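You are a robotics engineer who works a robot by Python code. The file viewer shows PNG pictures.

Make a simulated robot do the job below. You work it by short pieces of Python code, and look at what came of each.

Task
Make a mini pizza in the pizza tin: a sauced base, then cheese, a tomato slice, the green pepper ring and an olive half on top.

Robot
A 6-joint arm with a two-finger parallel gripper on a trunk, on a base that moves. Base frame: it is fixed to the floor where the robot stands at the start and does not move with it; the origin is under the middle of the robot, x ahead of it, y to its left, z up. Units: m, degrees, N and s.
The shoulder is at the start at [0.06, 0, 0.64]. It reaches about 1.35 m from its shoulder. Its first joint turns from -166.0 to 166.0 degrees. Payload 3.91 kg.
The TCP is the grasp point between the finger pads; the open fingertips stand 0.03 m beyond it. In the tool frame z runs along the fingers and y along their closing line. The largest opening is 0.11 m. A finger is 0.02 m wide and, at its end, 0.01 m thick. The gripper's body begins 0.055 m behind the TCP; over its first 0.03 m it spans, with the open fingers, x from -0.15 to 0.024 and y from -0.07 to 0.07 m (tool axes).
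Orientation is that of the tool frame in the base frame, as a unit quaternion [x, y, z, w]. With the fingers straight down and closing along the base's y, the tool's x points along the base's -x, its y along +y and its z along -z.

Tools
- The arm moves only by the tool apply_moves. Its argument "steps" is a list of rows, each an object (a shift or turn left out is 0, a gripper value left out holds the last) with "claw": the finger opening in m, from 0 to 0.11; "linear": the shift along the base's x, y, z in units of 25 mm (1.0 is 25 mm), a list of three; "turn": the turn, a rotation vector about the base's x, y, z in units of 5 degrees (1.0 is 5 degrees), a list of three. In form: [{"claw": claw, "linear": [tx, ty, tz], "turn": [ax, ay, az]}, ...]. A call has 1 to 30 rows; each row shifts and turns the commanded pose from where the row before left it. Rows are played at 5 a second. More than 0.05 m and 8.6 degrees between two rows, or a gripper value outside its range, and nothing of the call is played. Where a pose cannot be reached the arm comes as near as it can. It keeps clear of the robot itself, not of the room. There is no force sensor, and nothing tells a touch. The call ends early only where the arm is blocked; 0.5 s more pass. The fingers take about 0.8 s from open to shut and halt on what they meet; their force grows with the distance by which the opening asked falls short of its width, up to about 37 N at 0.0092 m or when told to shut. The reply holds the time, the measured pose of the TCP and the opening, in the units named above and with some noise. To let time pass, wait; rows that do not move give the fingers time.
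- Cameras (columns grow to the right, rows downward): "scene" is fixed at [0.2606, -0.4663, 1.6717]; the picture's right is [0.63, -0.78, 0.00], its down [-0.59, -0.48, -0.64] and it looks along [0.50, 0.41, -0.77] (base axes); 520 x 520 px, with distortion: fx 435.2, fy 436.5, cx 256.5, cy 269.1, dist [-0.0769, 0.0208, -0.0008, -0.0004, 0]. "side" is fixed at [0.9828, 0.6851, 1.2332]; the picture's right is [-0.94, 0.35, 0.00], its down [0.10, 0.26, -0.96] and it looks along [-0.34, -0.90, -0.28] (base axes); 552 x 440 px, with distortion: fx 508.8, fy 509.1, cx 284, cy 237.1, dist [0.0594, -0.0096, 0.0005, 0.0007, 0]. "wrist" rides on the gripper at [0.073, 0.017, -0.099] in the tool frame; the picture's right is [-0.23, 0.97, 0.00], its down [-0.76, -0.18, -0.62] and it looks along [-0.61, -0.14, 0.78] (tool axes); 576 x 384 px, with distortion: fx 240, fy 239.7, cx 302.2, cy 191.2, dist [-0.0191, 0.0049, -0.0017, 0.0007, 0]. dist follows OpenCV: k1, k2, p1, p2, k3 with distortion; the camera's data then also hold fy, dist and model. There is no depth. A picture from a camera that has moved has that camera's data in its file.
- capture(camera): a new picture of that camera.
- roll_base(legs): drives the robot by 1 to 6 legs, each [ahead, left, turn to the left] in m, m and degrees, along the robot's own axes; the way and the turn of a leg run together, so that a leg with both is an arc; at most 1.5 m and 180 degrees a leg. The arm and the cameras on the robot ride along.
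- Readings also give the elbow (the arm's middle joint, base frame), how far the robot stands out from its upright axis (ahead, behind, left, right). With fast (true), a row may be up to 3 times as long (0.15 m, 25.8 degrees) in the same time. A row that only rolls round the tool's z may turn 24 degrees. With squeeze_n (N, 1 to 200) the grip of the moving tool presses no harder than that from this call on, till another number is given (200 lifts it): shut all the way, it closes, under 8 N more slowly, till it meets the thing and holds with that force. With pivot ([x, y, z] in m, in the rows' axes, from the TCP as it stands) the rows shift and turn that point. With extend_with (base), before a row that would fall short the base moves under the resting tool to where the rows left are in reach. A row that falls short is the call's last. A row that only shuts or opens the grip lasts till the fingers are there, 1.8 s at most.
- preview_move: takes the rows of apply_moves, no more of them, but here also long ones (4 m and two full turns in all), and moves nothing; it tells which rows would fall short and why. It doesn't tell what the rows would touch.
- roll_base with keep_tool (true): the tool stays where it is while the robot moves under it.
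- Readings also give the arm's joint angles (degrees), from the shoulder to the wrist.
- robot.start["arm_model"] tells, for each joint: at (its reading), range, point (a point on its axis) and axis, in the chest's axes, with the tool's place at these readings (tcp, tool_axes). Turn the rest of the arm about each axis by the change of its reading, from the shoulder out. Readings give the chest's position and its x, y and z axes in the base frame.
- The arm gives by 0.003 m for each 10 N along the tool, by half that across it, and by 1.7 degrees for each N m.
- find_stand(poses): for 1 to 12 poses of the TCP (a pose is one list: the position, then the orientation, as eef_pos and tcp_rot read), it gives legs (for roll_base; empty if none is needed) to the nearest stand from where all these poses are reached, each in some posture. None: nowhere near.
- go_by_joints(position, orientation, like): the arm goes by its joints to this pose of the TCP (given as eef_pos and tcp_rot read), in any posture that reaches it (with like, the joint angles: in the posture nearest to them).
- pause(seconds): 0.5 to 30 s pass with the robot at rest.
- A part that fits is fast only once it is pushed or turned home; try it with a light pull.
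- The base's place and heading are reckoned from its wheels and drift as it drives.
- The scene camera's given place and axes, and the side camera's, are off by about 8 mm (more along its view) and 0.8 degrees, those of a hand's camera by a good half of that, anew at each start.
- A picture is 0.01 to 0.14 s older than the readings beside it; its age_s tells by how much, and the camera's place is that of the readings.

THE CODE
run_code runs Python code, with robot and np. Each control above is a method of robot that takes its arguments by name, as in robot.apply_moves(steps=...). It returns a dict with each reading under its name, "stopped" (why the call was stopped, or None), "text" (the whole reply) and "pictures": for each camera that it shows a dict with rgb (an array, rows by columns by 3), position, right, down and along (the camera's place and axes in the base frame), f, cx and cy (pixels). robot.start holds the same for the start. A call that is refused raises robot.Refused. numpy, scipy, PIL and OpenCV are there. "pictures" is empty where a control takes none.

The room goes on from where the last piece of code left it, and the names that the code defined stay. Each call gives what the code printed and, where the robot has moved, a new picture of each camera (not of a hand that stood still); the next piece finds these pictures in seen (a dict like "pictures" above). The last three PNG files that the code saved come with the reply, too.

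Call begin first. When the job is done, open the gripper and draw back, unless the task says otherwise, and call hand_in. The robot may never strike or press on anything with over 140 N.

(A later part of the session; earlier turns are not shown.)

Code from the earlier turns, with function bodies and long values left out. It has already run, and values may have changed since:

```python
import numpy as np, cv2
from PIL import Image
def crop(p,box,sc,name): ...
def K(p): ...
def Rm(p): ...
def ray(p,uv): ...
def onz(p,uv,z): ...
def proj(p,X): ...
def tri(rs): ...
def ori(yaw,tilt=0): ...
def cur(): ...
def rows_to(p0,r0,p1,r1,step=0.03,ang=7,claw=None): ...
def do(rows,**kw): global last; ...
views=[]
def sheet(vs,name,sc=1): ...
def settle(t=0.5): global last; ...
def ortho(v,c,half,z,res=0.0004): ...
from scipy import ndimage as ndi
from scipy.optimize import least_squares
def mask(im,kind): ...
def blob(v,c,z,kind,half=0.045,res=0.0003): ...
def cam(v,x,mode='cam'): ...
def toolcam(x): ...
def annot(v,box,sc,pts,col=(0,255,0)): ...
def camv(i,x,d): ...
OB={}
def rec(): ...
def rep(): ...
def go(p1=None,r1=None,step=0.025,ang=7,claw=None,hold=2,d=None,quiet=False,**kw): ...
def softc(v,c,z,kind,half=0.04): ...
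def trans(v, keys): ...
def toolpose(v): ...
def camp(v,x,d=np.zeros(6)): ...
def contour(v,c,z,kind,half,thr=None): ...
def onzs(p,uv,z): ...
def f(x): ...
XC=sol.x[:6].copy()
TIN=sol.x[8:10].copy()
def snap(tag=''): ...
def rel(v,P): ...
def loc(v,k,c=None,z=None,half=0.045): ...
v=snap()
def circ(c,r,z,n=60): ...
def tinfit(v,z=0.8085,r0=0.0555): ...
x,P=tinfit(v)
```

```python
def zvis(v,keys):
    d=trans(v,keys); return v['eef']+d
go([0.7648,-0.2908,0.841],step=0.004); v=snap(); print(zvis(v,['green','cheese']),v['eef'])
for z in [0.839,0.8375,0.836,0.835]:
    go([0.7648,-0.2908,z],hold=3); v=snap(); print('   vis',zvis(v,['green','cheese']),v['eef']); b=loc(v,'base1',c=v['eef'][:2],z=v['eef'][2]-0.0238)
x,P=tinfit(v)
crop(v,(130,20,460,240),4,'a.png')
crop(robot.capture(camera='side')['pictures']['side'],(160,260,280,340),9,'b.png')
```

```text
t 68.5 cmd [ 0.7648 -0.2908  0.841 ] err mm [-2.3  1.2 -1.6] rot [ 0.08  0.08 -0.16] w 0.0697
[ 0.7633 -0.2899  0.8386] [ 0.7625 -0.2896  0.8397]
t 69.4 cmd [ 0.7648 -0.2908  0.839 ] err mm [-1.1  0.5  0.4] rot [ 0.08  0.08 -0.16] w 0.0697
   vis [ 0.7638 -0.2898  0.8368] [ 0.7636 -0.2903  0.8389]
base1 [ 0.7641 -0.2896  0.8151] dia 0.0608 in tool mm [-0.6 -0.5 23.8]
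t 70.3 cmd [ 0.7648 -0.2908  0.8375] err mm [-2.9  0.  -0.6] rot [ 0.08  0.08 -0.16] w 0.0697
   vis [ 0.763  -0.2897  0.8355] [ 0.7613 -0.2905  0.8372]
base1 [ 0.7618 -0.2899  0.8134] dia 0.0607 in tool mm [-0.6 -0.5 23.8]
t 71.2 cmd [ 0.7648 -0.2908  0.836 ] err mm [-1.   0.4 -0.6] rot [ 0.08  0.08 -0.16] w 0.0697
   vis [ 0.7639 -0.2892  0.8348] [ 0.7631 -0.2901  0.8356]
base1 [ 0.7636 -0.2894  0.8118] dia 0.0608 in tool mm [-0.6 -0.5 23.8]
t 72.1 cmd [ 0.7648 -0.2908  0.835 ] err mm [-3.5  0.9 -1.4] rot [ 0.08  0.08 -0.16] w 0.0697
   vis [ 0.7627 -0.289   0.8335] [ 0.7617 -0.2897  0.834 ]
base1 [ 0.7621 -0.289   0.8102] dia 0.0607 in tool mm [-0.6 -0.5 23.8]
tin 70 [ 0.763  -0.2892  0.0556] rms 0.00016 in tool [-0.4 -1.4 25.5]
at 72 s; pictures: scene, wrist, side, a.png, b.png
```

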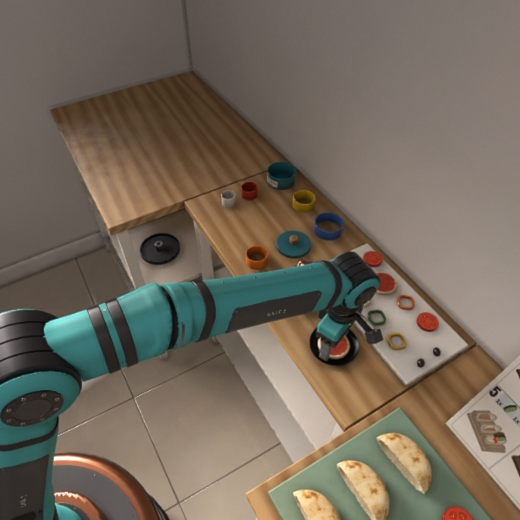

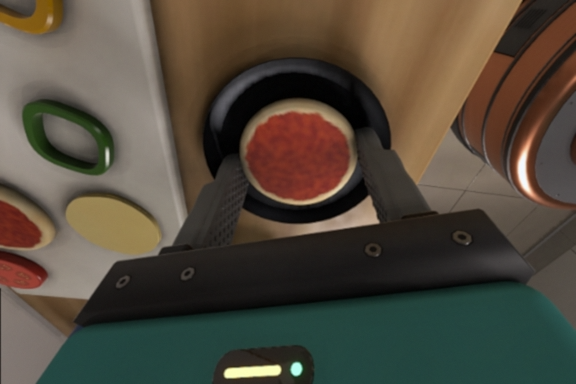

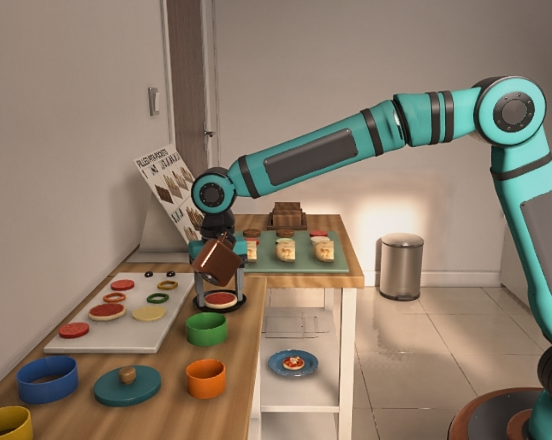

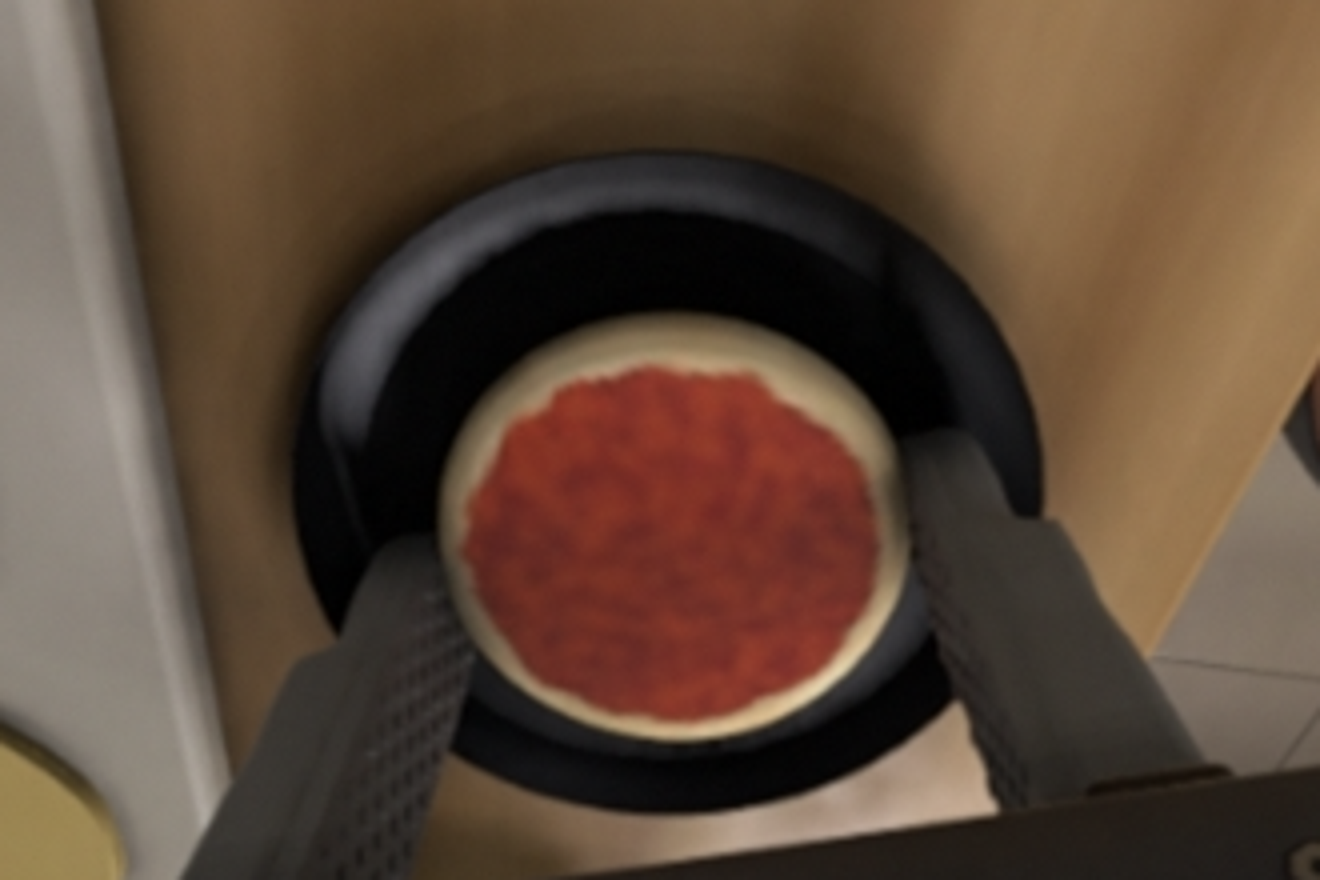

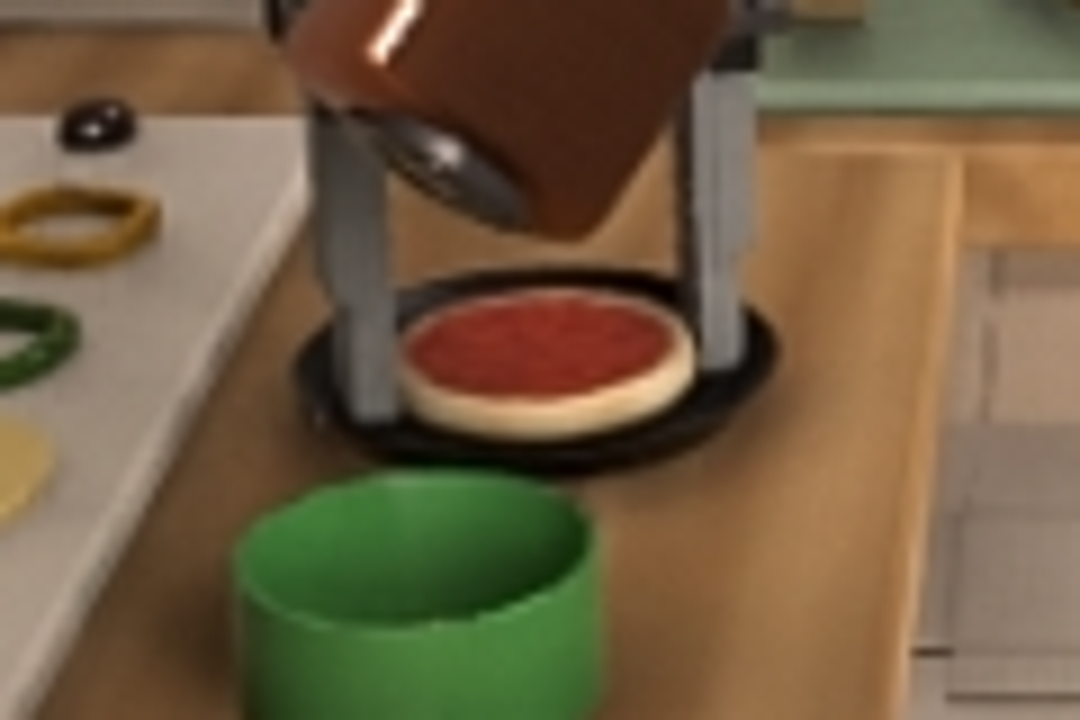

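```python
def vis2(v,keys,rot=None):
    q=dict(v); q['eef']=v['cmd'][0]; q['rot']=v['cmd'][1]; q=cam(q,XC,'eef')
    return q['eef']+trans(q,keys)
for v in views[-5:]: print(v['cmd'][0][2],(vis2(v,['green','cheese'])*1000).round(2))
for z in [0.834,0.833]:
    go([0.7648,-0.2908,z],hold=3); v=snap(); print('   vis',(vis2(v,['green','cheese'])*1000).round(2)); b=loc(v,'base1',c=v['eef'][:2],z=v['eef'][2]-0.0238)
```

```text
0.841 [ 763.3  -290.09  838.28]
0.839 [ 763.81 -289.93  836.46]
0.8375 [ 762.99 -289.91  835.09]
0.836 [ 763.92 -289.36  834.52]
0.835 [ 762.8  -289.17  833.12]
t 73.0 cmd [ 0.7648 -0.2908  0.834 ] err mm [-1.2  1.8  1.9] rot [ 0.    0.16 -0.16] w 0.0697
   vis [ 763.6  -288.84  833.01]
base1 [ 0.7636 -0.2889  0.8118] dia 0.0607 in tool mm [-0.6 -0.5 23.8]
t 73.9 cmd [ 0.7648 -0.2908  0.833 ] err mm [-1.1  1.9  2.9] rot [ 0.    0.16 -0.16] w 0.0697
   vis [ 763.74 -288.79  833.  ]
base1 [ 0.7637 -0.2888  0.8118] dia 0.0607 in tool mm [-0.6 -0.5 23.8]
at 74 s; pictures: scene, wrist, side
```

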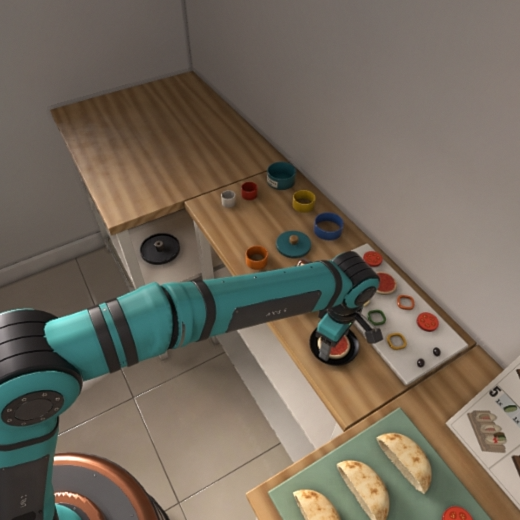

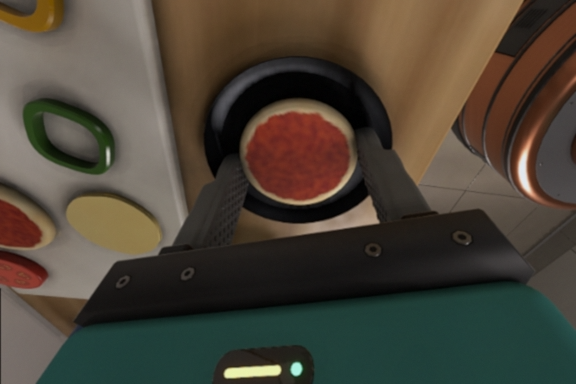

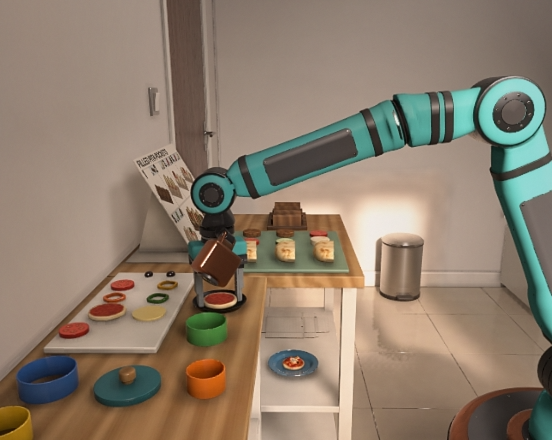

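```python
go([0.7648,-0.2908,0.8356],hold=2)
do([{'claw':0.0745}]+[{}]*4); rep()
go(d=[0,0,0.008],step=0.003,hold=1); go(d=[0,0,0.0],claw=0.080,hold=2); go([0.7648,-0.2808,0.89],step=0.012); settle()
v=snap(); b=loc(v,'base1',c=TIN,z=0.811); x,P=tinfit(v)
PZ=b[0][:2].copy()
crop(v,(130,0,460,220),4,'a.png')
im,_,_=ortho(views[1],OB['cheese'][:2],0.045,0.8135,0.0001);im2,_,_=ortho(views[9],OB['cheese'][:2],0.045,0.8135,0.0001); Image.fromarray(np.hstack([im,im2])).save('b.png')
```

```text
t 74.6 cmd [ 0.7648 -0.2908  0.8356] err mm [-1.7  1.8  1.3] rot [ 0.08  0.08 -0.16] w 0.0697
t 76.0 cmd [ 0.7648 -0.2908  0.8356] err mm [-1.7  1.8  1.4] rot [ 0.08  0.08 -0.16] w 0.0741
t 77.1 cmd [ 0.7648 -0.2908  0.8436] err mm [-1.7  3.7  0. ] rot [ 0.08  0.08 -0.16] w 0.0744
t 78.0 cmd [ 0.7648 -0.2908  0.8436] err mm [-0.6  0.2  1.3] rot [-0.16  0.   -0.16] w 0.0795
t 79.3 cmd [ 0.7648 -0.2808  0.89  ] err mm [-1.8  2.4  0.6] rot [-0.16  0.   -0.16] w 0.0795
base1 [ 0.7645 -0.2887  0.811 ] dia 0.0604 in tool mm [ 9.9 -1.2 79.6]
tin 92 [ 0.7643 -0.2889  0.0558] rms 0.00019 in tool [10.  -1.1 82.1]
at 80 s; pictures: scene, wrist, side, a.png, b.png
```

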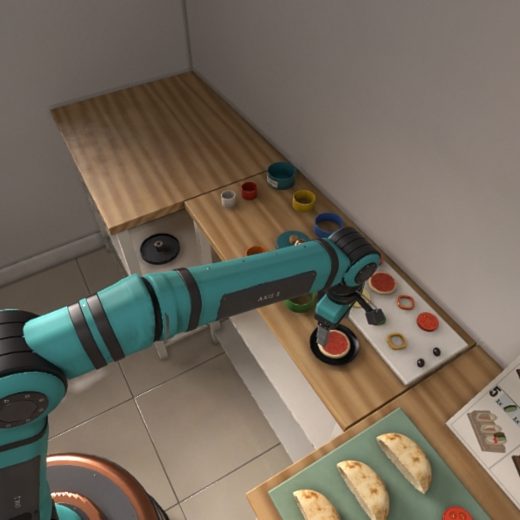

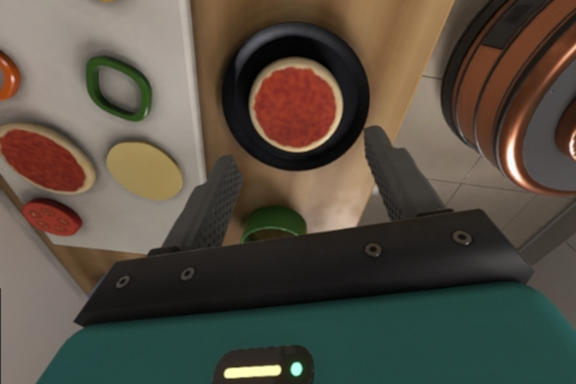

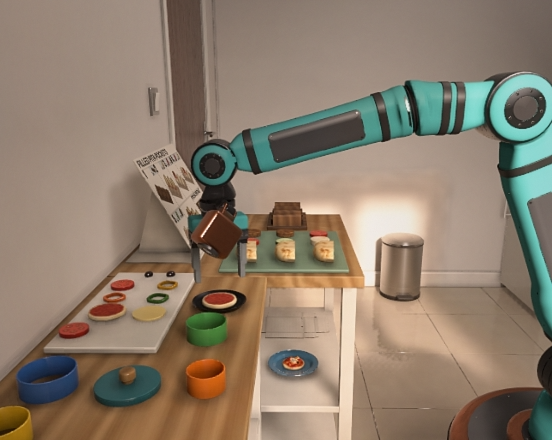

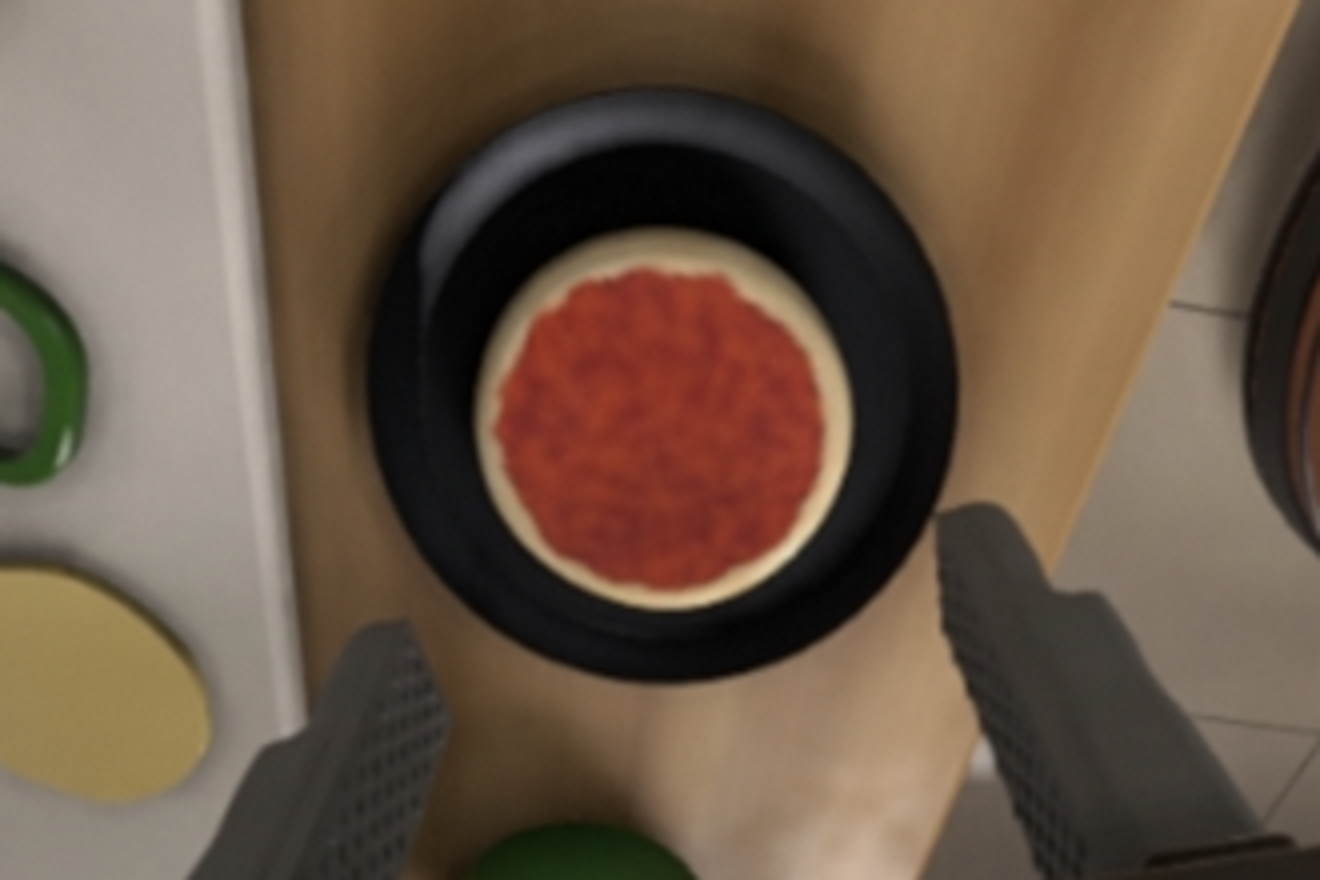

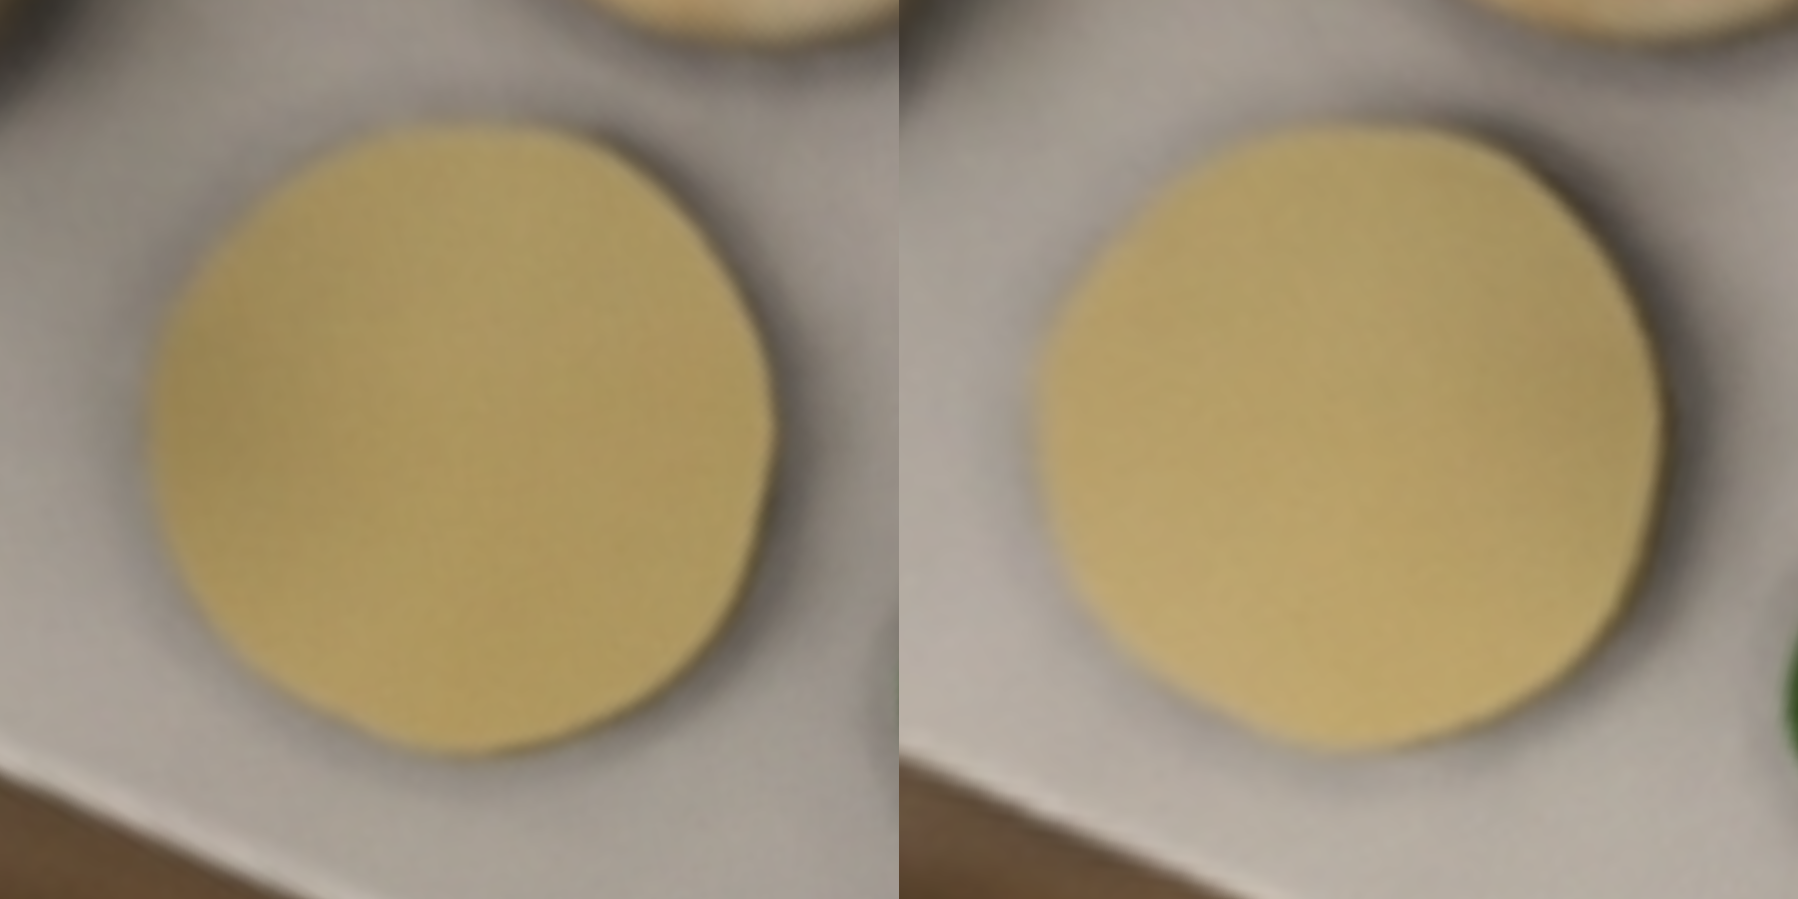

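```python
C=OB['cheese']
go([C[0]+0.001,C[1]-0.001,0.89],ori(115),step=0.02,claw=0.078); go([C[0]+0.001,C[1]-0.001,0.855],step=0.01); settle()
v=snap(); b=loc(v,'cheese',z=0.8135); print(vis2(v,['green','cheese','base2']))
crop(v,(130,20,460,240),4,'a.png')
```

```text
t 81.9 cmd [ 0.9089 -0.2659  0.89  ] err mm [-0.4  1.5 -0.3] rot [0.03 0.25 0.  ] w 0.0789
t 83.2 cmd [ 0.9089 -0.2659  0.855 ] err mm [-2.4  1.5 -0.7] rot [-0.04  0.16 -0.25] w 0.0789
cheese [ 0.9073 -0.2656  0.8135] dia 0.0627 in tool mm [ 0.7  0.1 41.4]
Traceback (most recent call last):
  File "code26", line 4, in <module>
    v=snap(); b=loc(v,'cheese',z=0.8135); print(vis2(v,['green','cheese','base2']))
                                                ~~~~^^^^^^^^^^^^^^^^^^^^^^^^^^^^^^
  File "code24", line 4, in vis2
    return q['eef']+trans(q,keys)
                    ~~~~~^^^^^^^^
  File "code16", line 6, in trans
    uv={k:proj(v,softc(v,OB[k][:2],OB[k][2],kinds[k]))[0] for k in keys}
                 ~~~~~^^^^^^^^^^^^^^^^^^^^^^^^^^^^^^^
  File "code16", line 3, in softc
    b=blob(v,c,z,kind,half,0.0002); return b[0]
                                           ~^^^
TypeError: 'NoneType' object is not subscriptable
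at 84 s; pictures: scene, wrist, side
```

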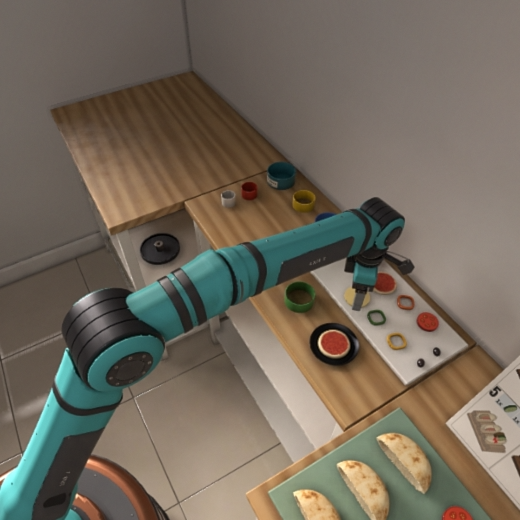

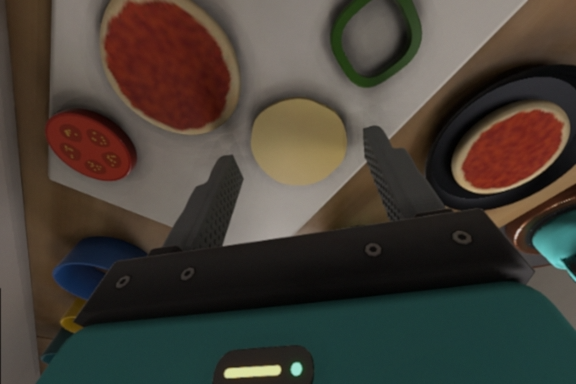

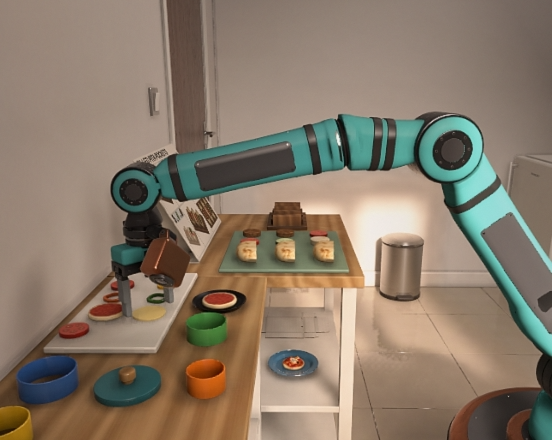

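```python
OB['base1']=np.array([0.764,-0.289,0.811])
keys=['base1','cheese','base2']
for z in [0.846,0.844,0.843,0.842,0.841]:
    go([C[0]+0.001,C[1]-0.0015,z],hold=3,step=0.004); v=snap(); print('   vis',(vis2(v,keys)*1000).round(2)); b=loc(v,'cheese',z=0.8135)
crop(v,(130,20,460,240),4,'a.png')
crop(robot.capture(camera='side')['pictures']['side'],(100,280,200,340),11,'b.png')
```

```text
t 85.0 cmd [ 0.9089 -0.2664  0.846 ] err mm [-2.8  1.1 -0.2] rot [-0.04  0.16 -0.25] w 0.0789
   vis [ 907.16 -265.3   846.39]
cheese [ 0.9071 -0.2666  0.8135] dia 0.0619 in tool mm [ 0.8 -0.2 32.5]
t 85.9 cmd [ 0.9089 -0.2664  0.844 ] err mm [-2.   3.4 -0.4] rot [-0.04  0.16 -0.25] w 0.0789
   vis [ 907.18 -264.63  843.83]
cheese [ 0.9068 -0.2647  0.8135] dia 0.0619 in tool mm [ 1.4  0.1 30.2]
t 86.9 cmd [ 0.9089 -0.2664  0.843 ] err mm [-2.   1.7 -0.3] rot [-0.04  0.16 -0.25] w 0.0789
   vis [ 907.72 -264.69  842.56]
cheese [ 0.9065 -0.2659  0.8135] dia 0.0619 in tool mm [ 1.   0.6 29.3]
t 87.8 cmd [ 0.9089 -0.2664  0.842 ] err mm [-1.5  1.6  0.2] rot [-0.04  0.16 -0.25] w 0.0789
   vis [ 908.34 -264.77  842.25]
cheese [ 0.9059 -0.2662  0.8135] dia 0.0616 in tool mm [ 0.9  1.4 28.8]
t 88.7 cmd [ 0.9089 -0.2664  0.841 ] err mm [0.5 1.3 1.3] rot [-0.04  0.16 -0.25] w 0.0788
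   vis [ 908.56 -264.77  841.99]
cheese [ 0.9067 -0.2665  0.8135] dia 0.0614 in tool mm [ 0.9  1.6 28.6]
at 89 s; pictures: scene, wrist, side, a.png, b.png
```

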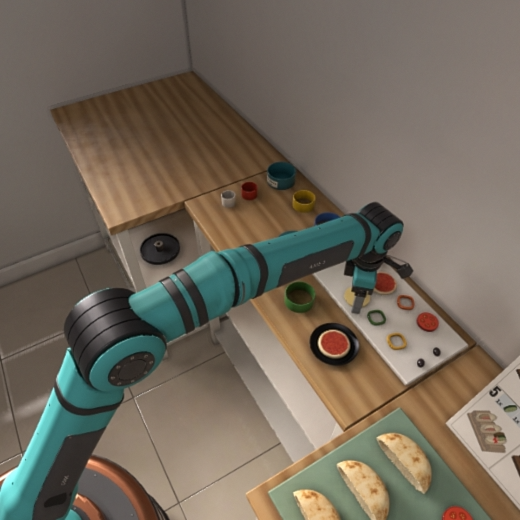

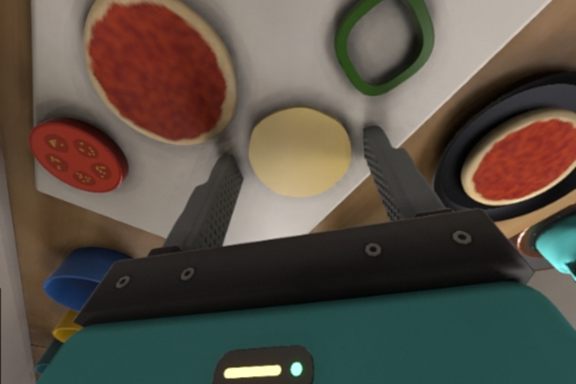

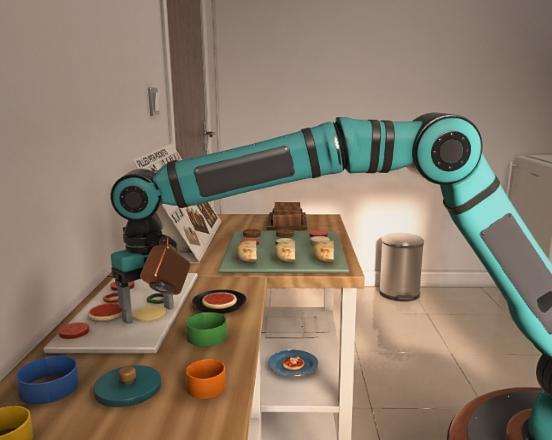

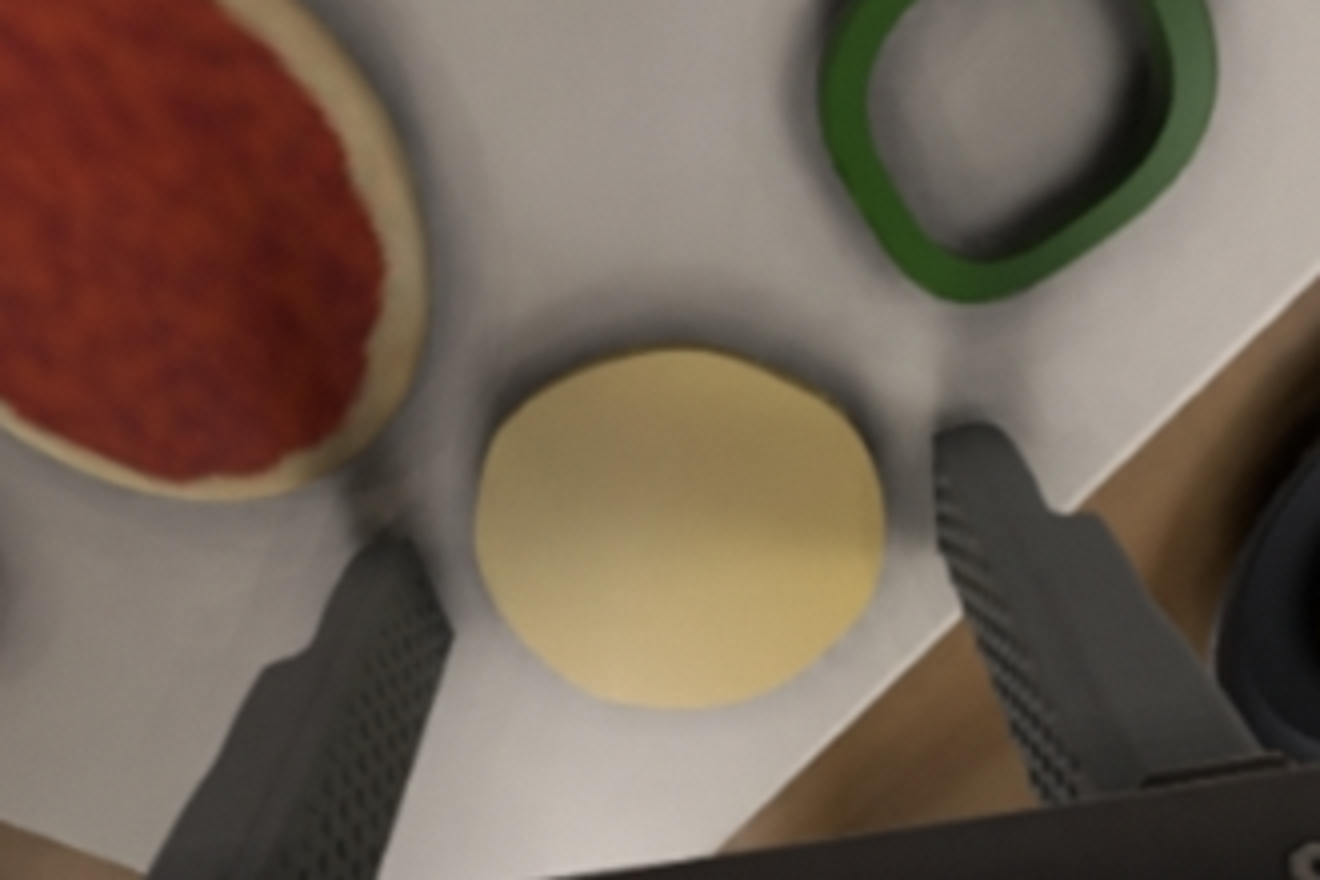

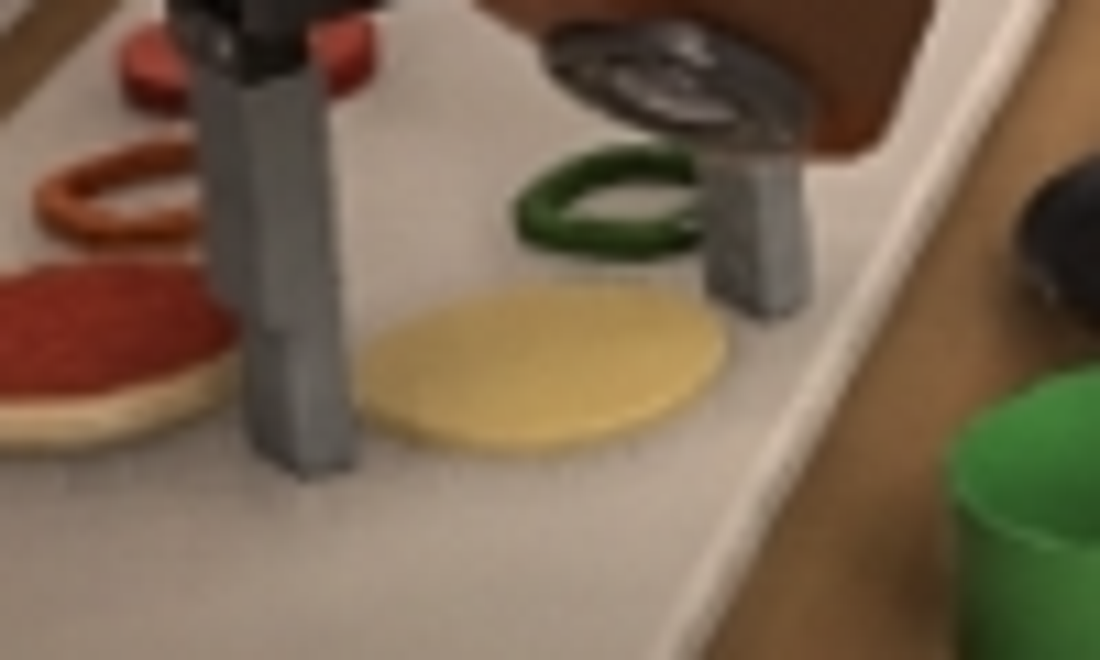

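```python
go([0.9084,-0.2672,0.8423],hold=3); v=snap(); print('   vis',(vis2(v,keys)*1000).round(2)); b=loc(v,'cheese',z=0.8135)
do([{'claw':0.0}]+[{}]*3,squeeze_n=5); rep(); settle(1.0); rep()
v=snap(); print('   vis',(vis2(v,['base1','base2'])*1000).round(2)); b=loc(v,'cheese',z=0.8135)
crop(v,(130,20,460,240),4,'a.png')
crop(robot.capture(camera='side')['pictures']['side'],(100,280,200,340),11,'b.png')
```

```text
t 89.6 cmd [ 0.9084 -0.2672  0.8423] err mm [-1.8  1.6 -1.3] rot [-0.04  0.16 -0.25] w 0.0789
   vis [ 907.77 -265.73  842.05]
cheese [ 0.9066 -0.2666  0.8135] dia 0.0612 in tool mm [ 0.6  0.5 28.3]
t 94.5 cmd [ 0.9084 -0.2672  0.8423] err mm [-1.6  1.1 -1.4] rot [ 0.19 -0.12  0.16] w 0.0106
t 95.5 cmd [ 0.9084 -0.2672  0.8423] err mm [-1.6  1.6 -1. ] rot [0.22 0.13 0.32] w 0.0085
   vis [ 908.08 -265.7   842.46]
cheese [ 0.9102 -0.259   0.8135] dia 0.0284 in tool mm [-4.9 -5.8 28.2]
at 96 s; pictures: scene, wrist, side, a.png, b.png
```

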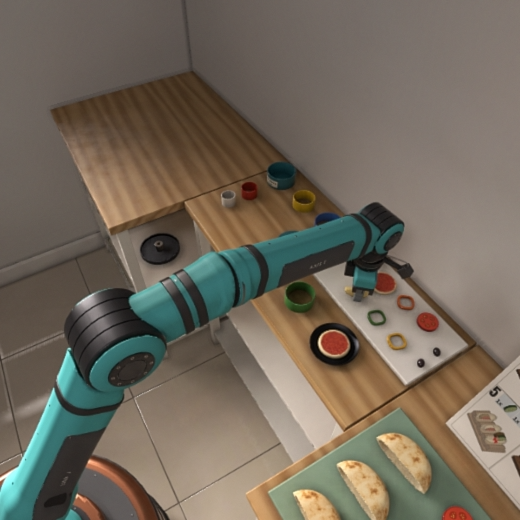

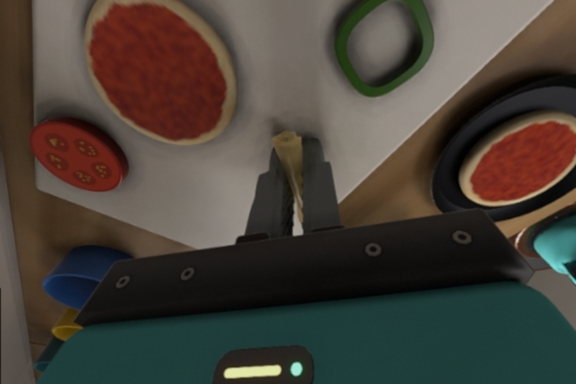

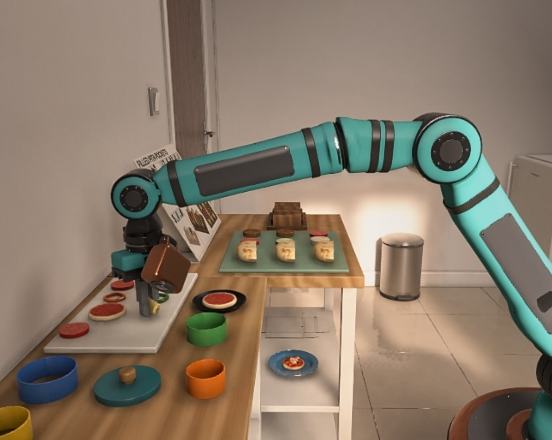

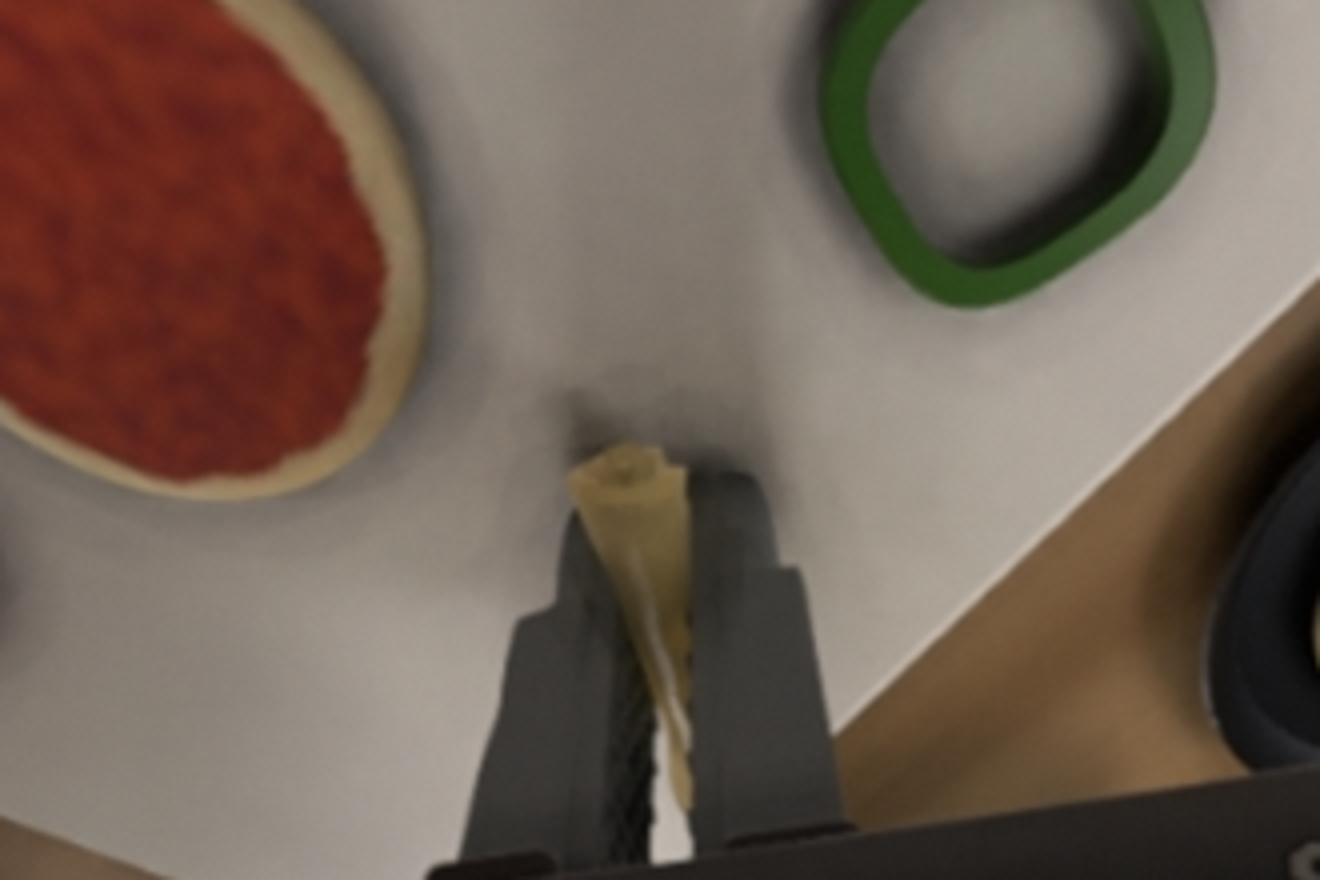

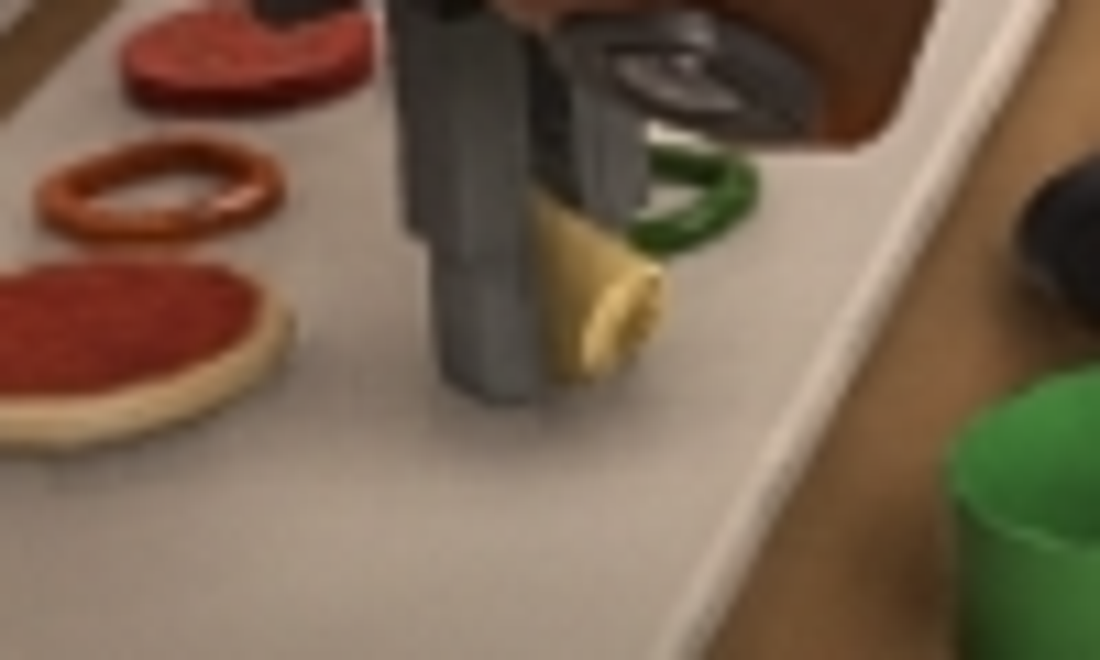

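```python
def claw_to(w0,w1,stepw=0.004,hold=2,**kw):
    N=max(1,int(round(abs(w1-w0)/stepw))); rows=[{'claw':float(w0+(w1-w0)*(i+1)/N)} for i in range(N)]+[{}]*hold
    do(rows,**kw); rep()
def pair(v,boxw,boxs):
    a=Image.fromarray(v['rgb']).crop(boxw).resize((700,int(700*(boxw[3]-boxw[1])/(boxw[2]-boxw[0]))),Image.BICUBIC)
    sd_=robot.capture(camera='side')['pictures']['side']
    b=Image.fromarray(sd_['rgb']).crop(boxs); b=b.resize((int(b.width*a.height/b.height),a.height),Image.BICUBIC)
    return np.hstack([np.array(a),np.array(b)])
out=[]
w0=0.0085
for w in (0.02,0.032):
    claw_to(w0,w); w0=w; v=snap(); out.append(pair(v,(200,80,400,230),(110,280,190,340)))
Image.fromarray(np.vstack(out)).save('a.png')
```

```text
t 101.5 cmd [ 0.9084 -0.2672  0.8423] err mm [-1.6  1.4 -0.8] rot [0.06 0.1  0.32] w 0.0208
t 102.7 cmd [ 0.9084 -0.2672  0.8423] err mm [-2.7  1.9 -0.7] rot [0.22 0.13 0.16] w 0.0314
at 103 s; pictures: scene, wrist, side, a.png
```

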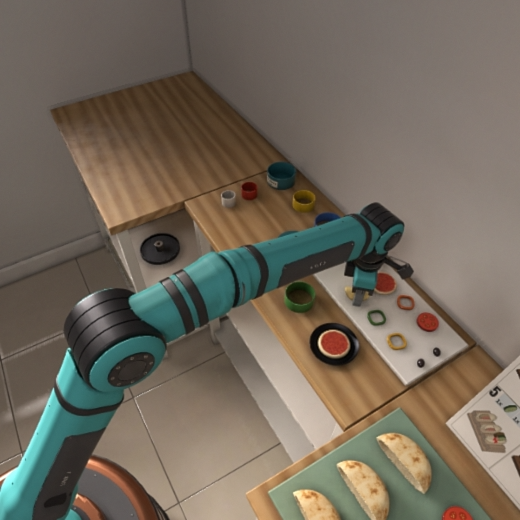

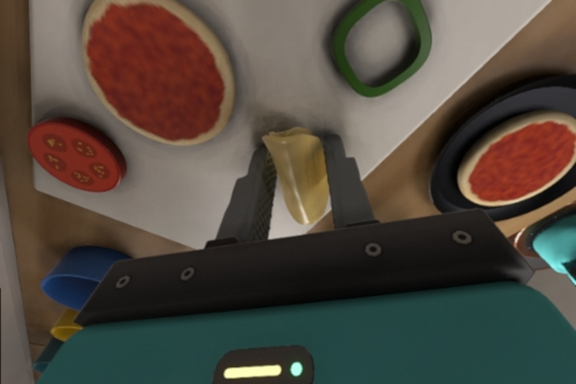

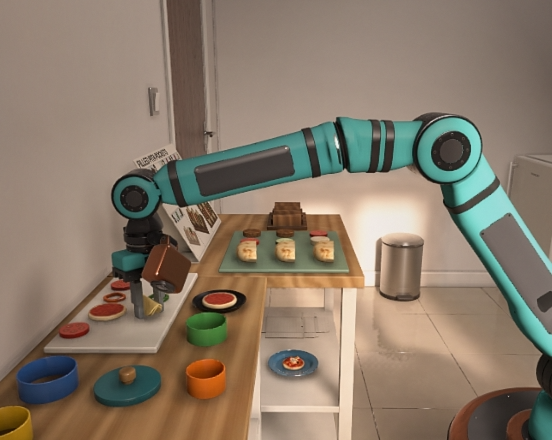

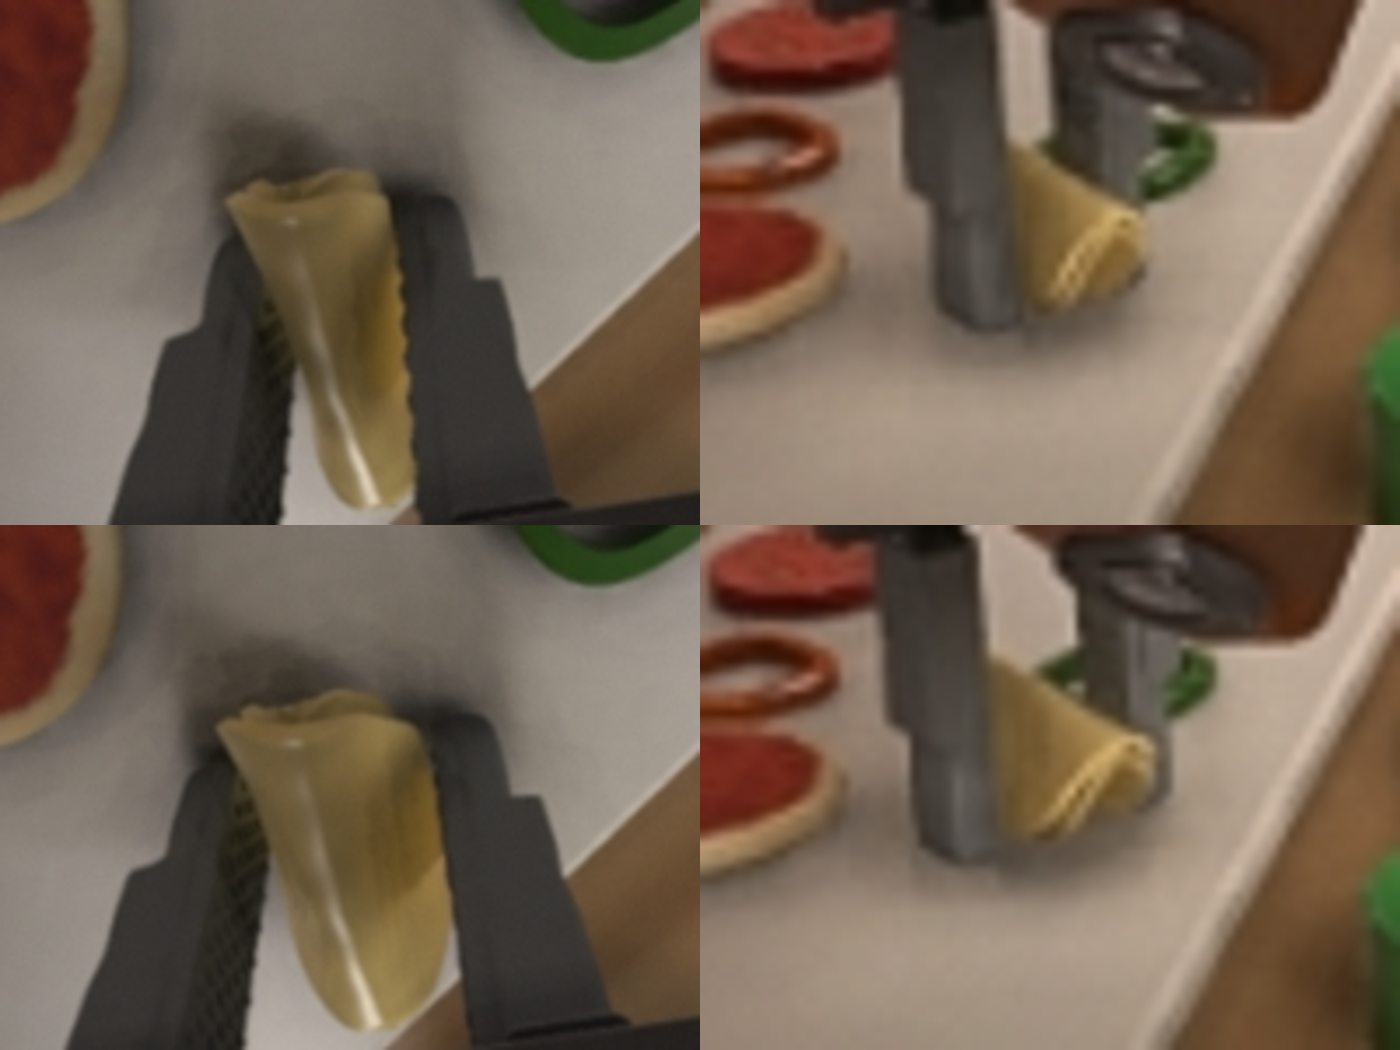

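```python
def avgcap(camera,n=6):
    ims=[robot.capture(camera=camera)['pictures'][camera] for i in range(n)]
    q=dict(ims[0]); q['rgb']=np.mean([i['rgb'] for i in ims],0).round().astype(np.uint8); return q
claw_to(0.032,0.044)
a=avgcap('wrist',4); crop(a,(240,100,360,230),9,'a.png')
a=avgcap('side',6); crop(a,(125,292,175,327),22,'b.png')
a=avgcap('scene',6); crop(a,(335,275,385,315),20,'c.png')
```

```text
t 104.1 cmd [ 0.9084 -0.2672  0.8423] err mm [-2.2  1.9 -1.1] rot [0.06 0.1  0.32] w 0.0438
at 104 s; pictures: scene, wrist, side, a.png, b.png, c.png
```

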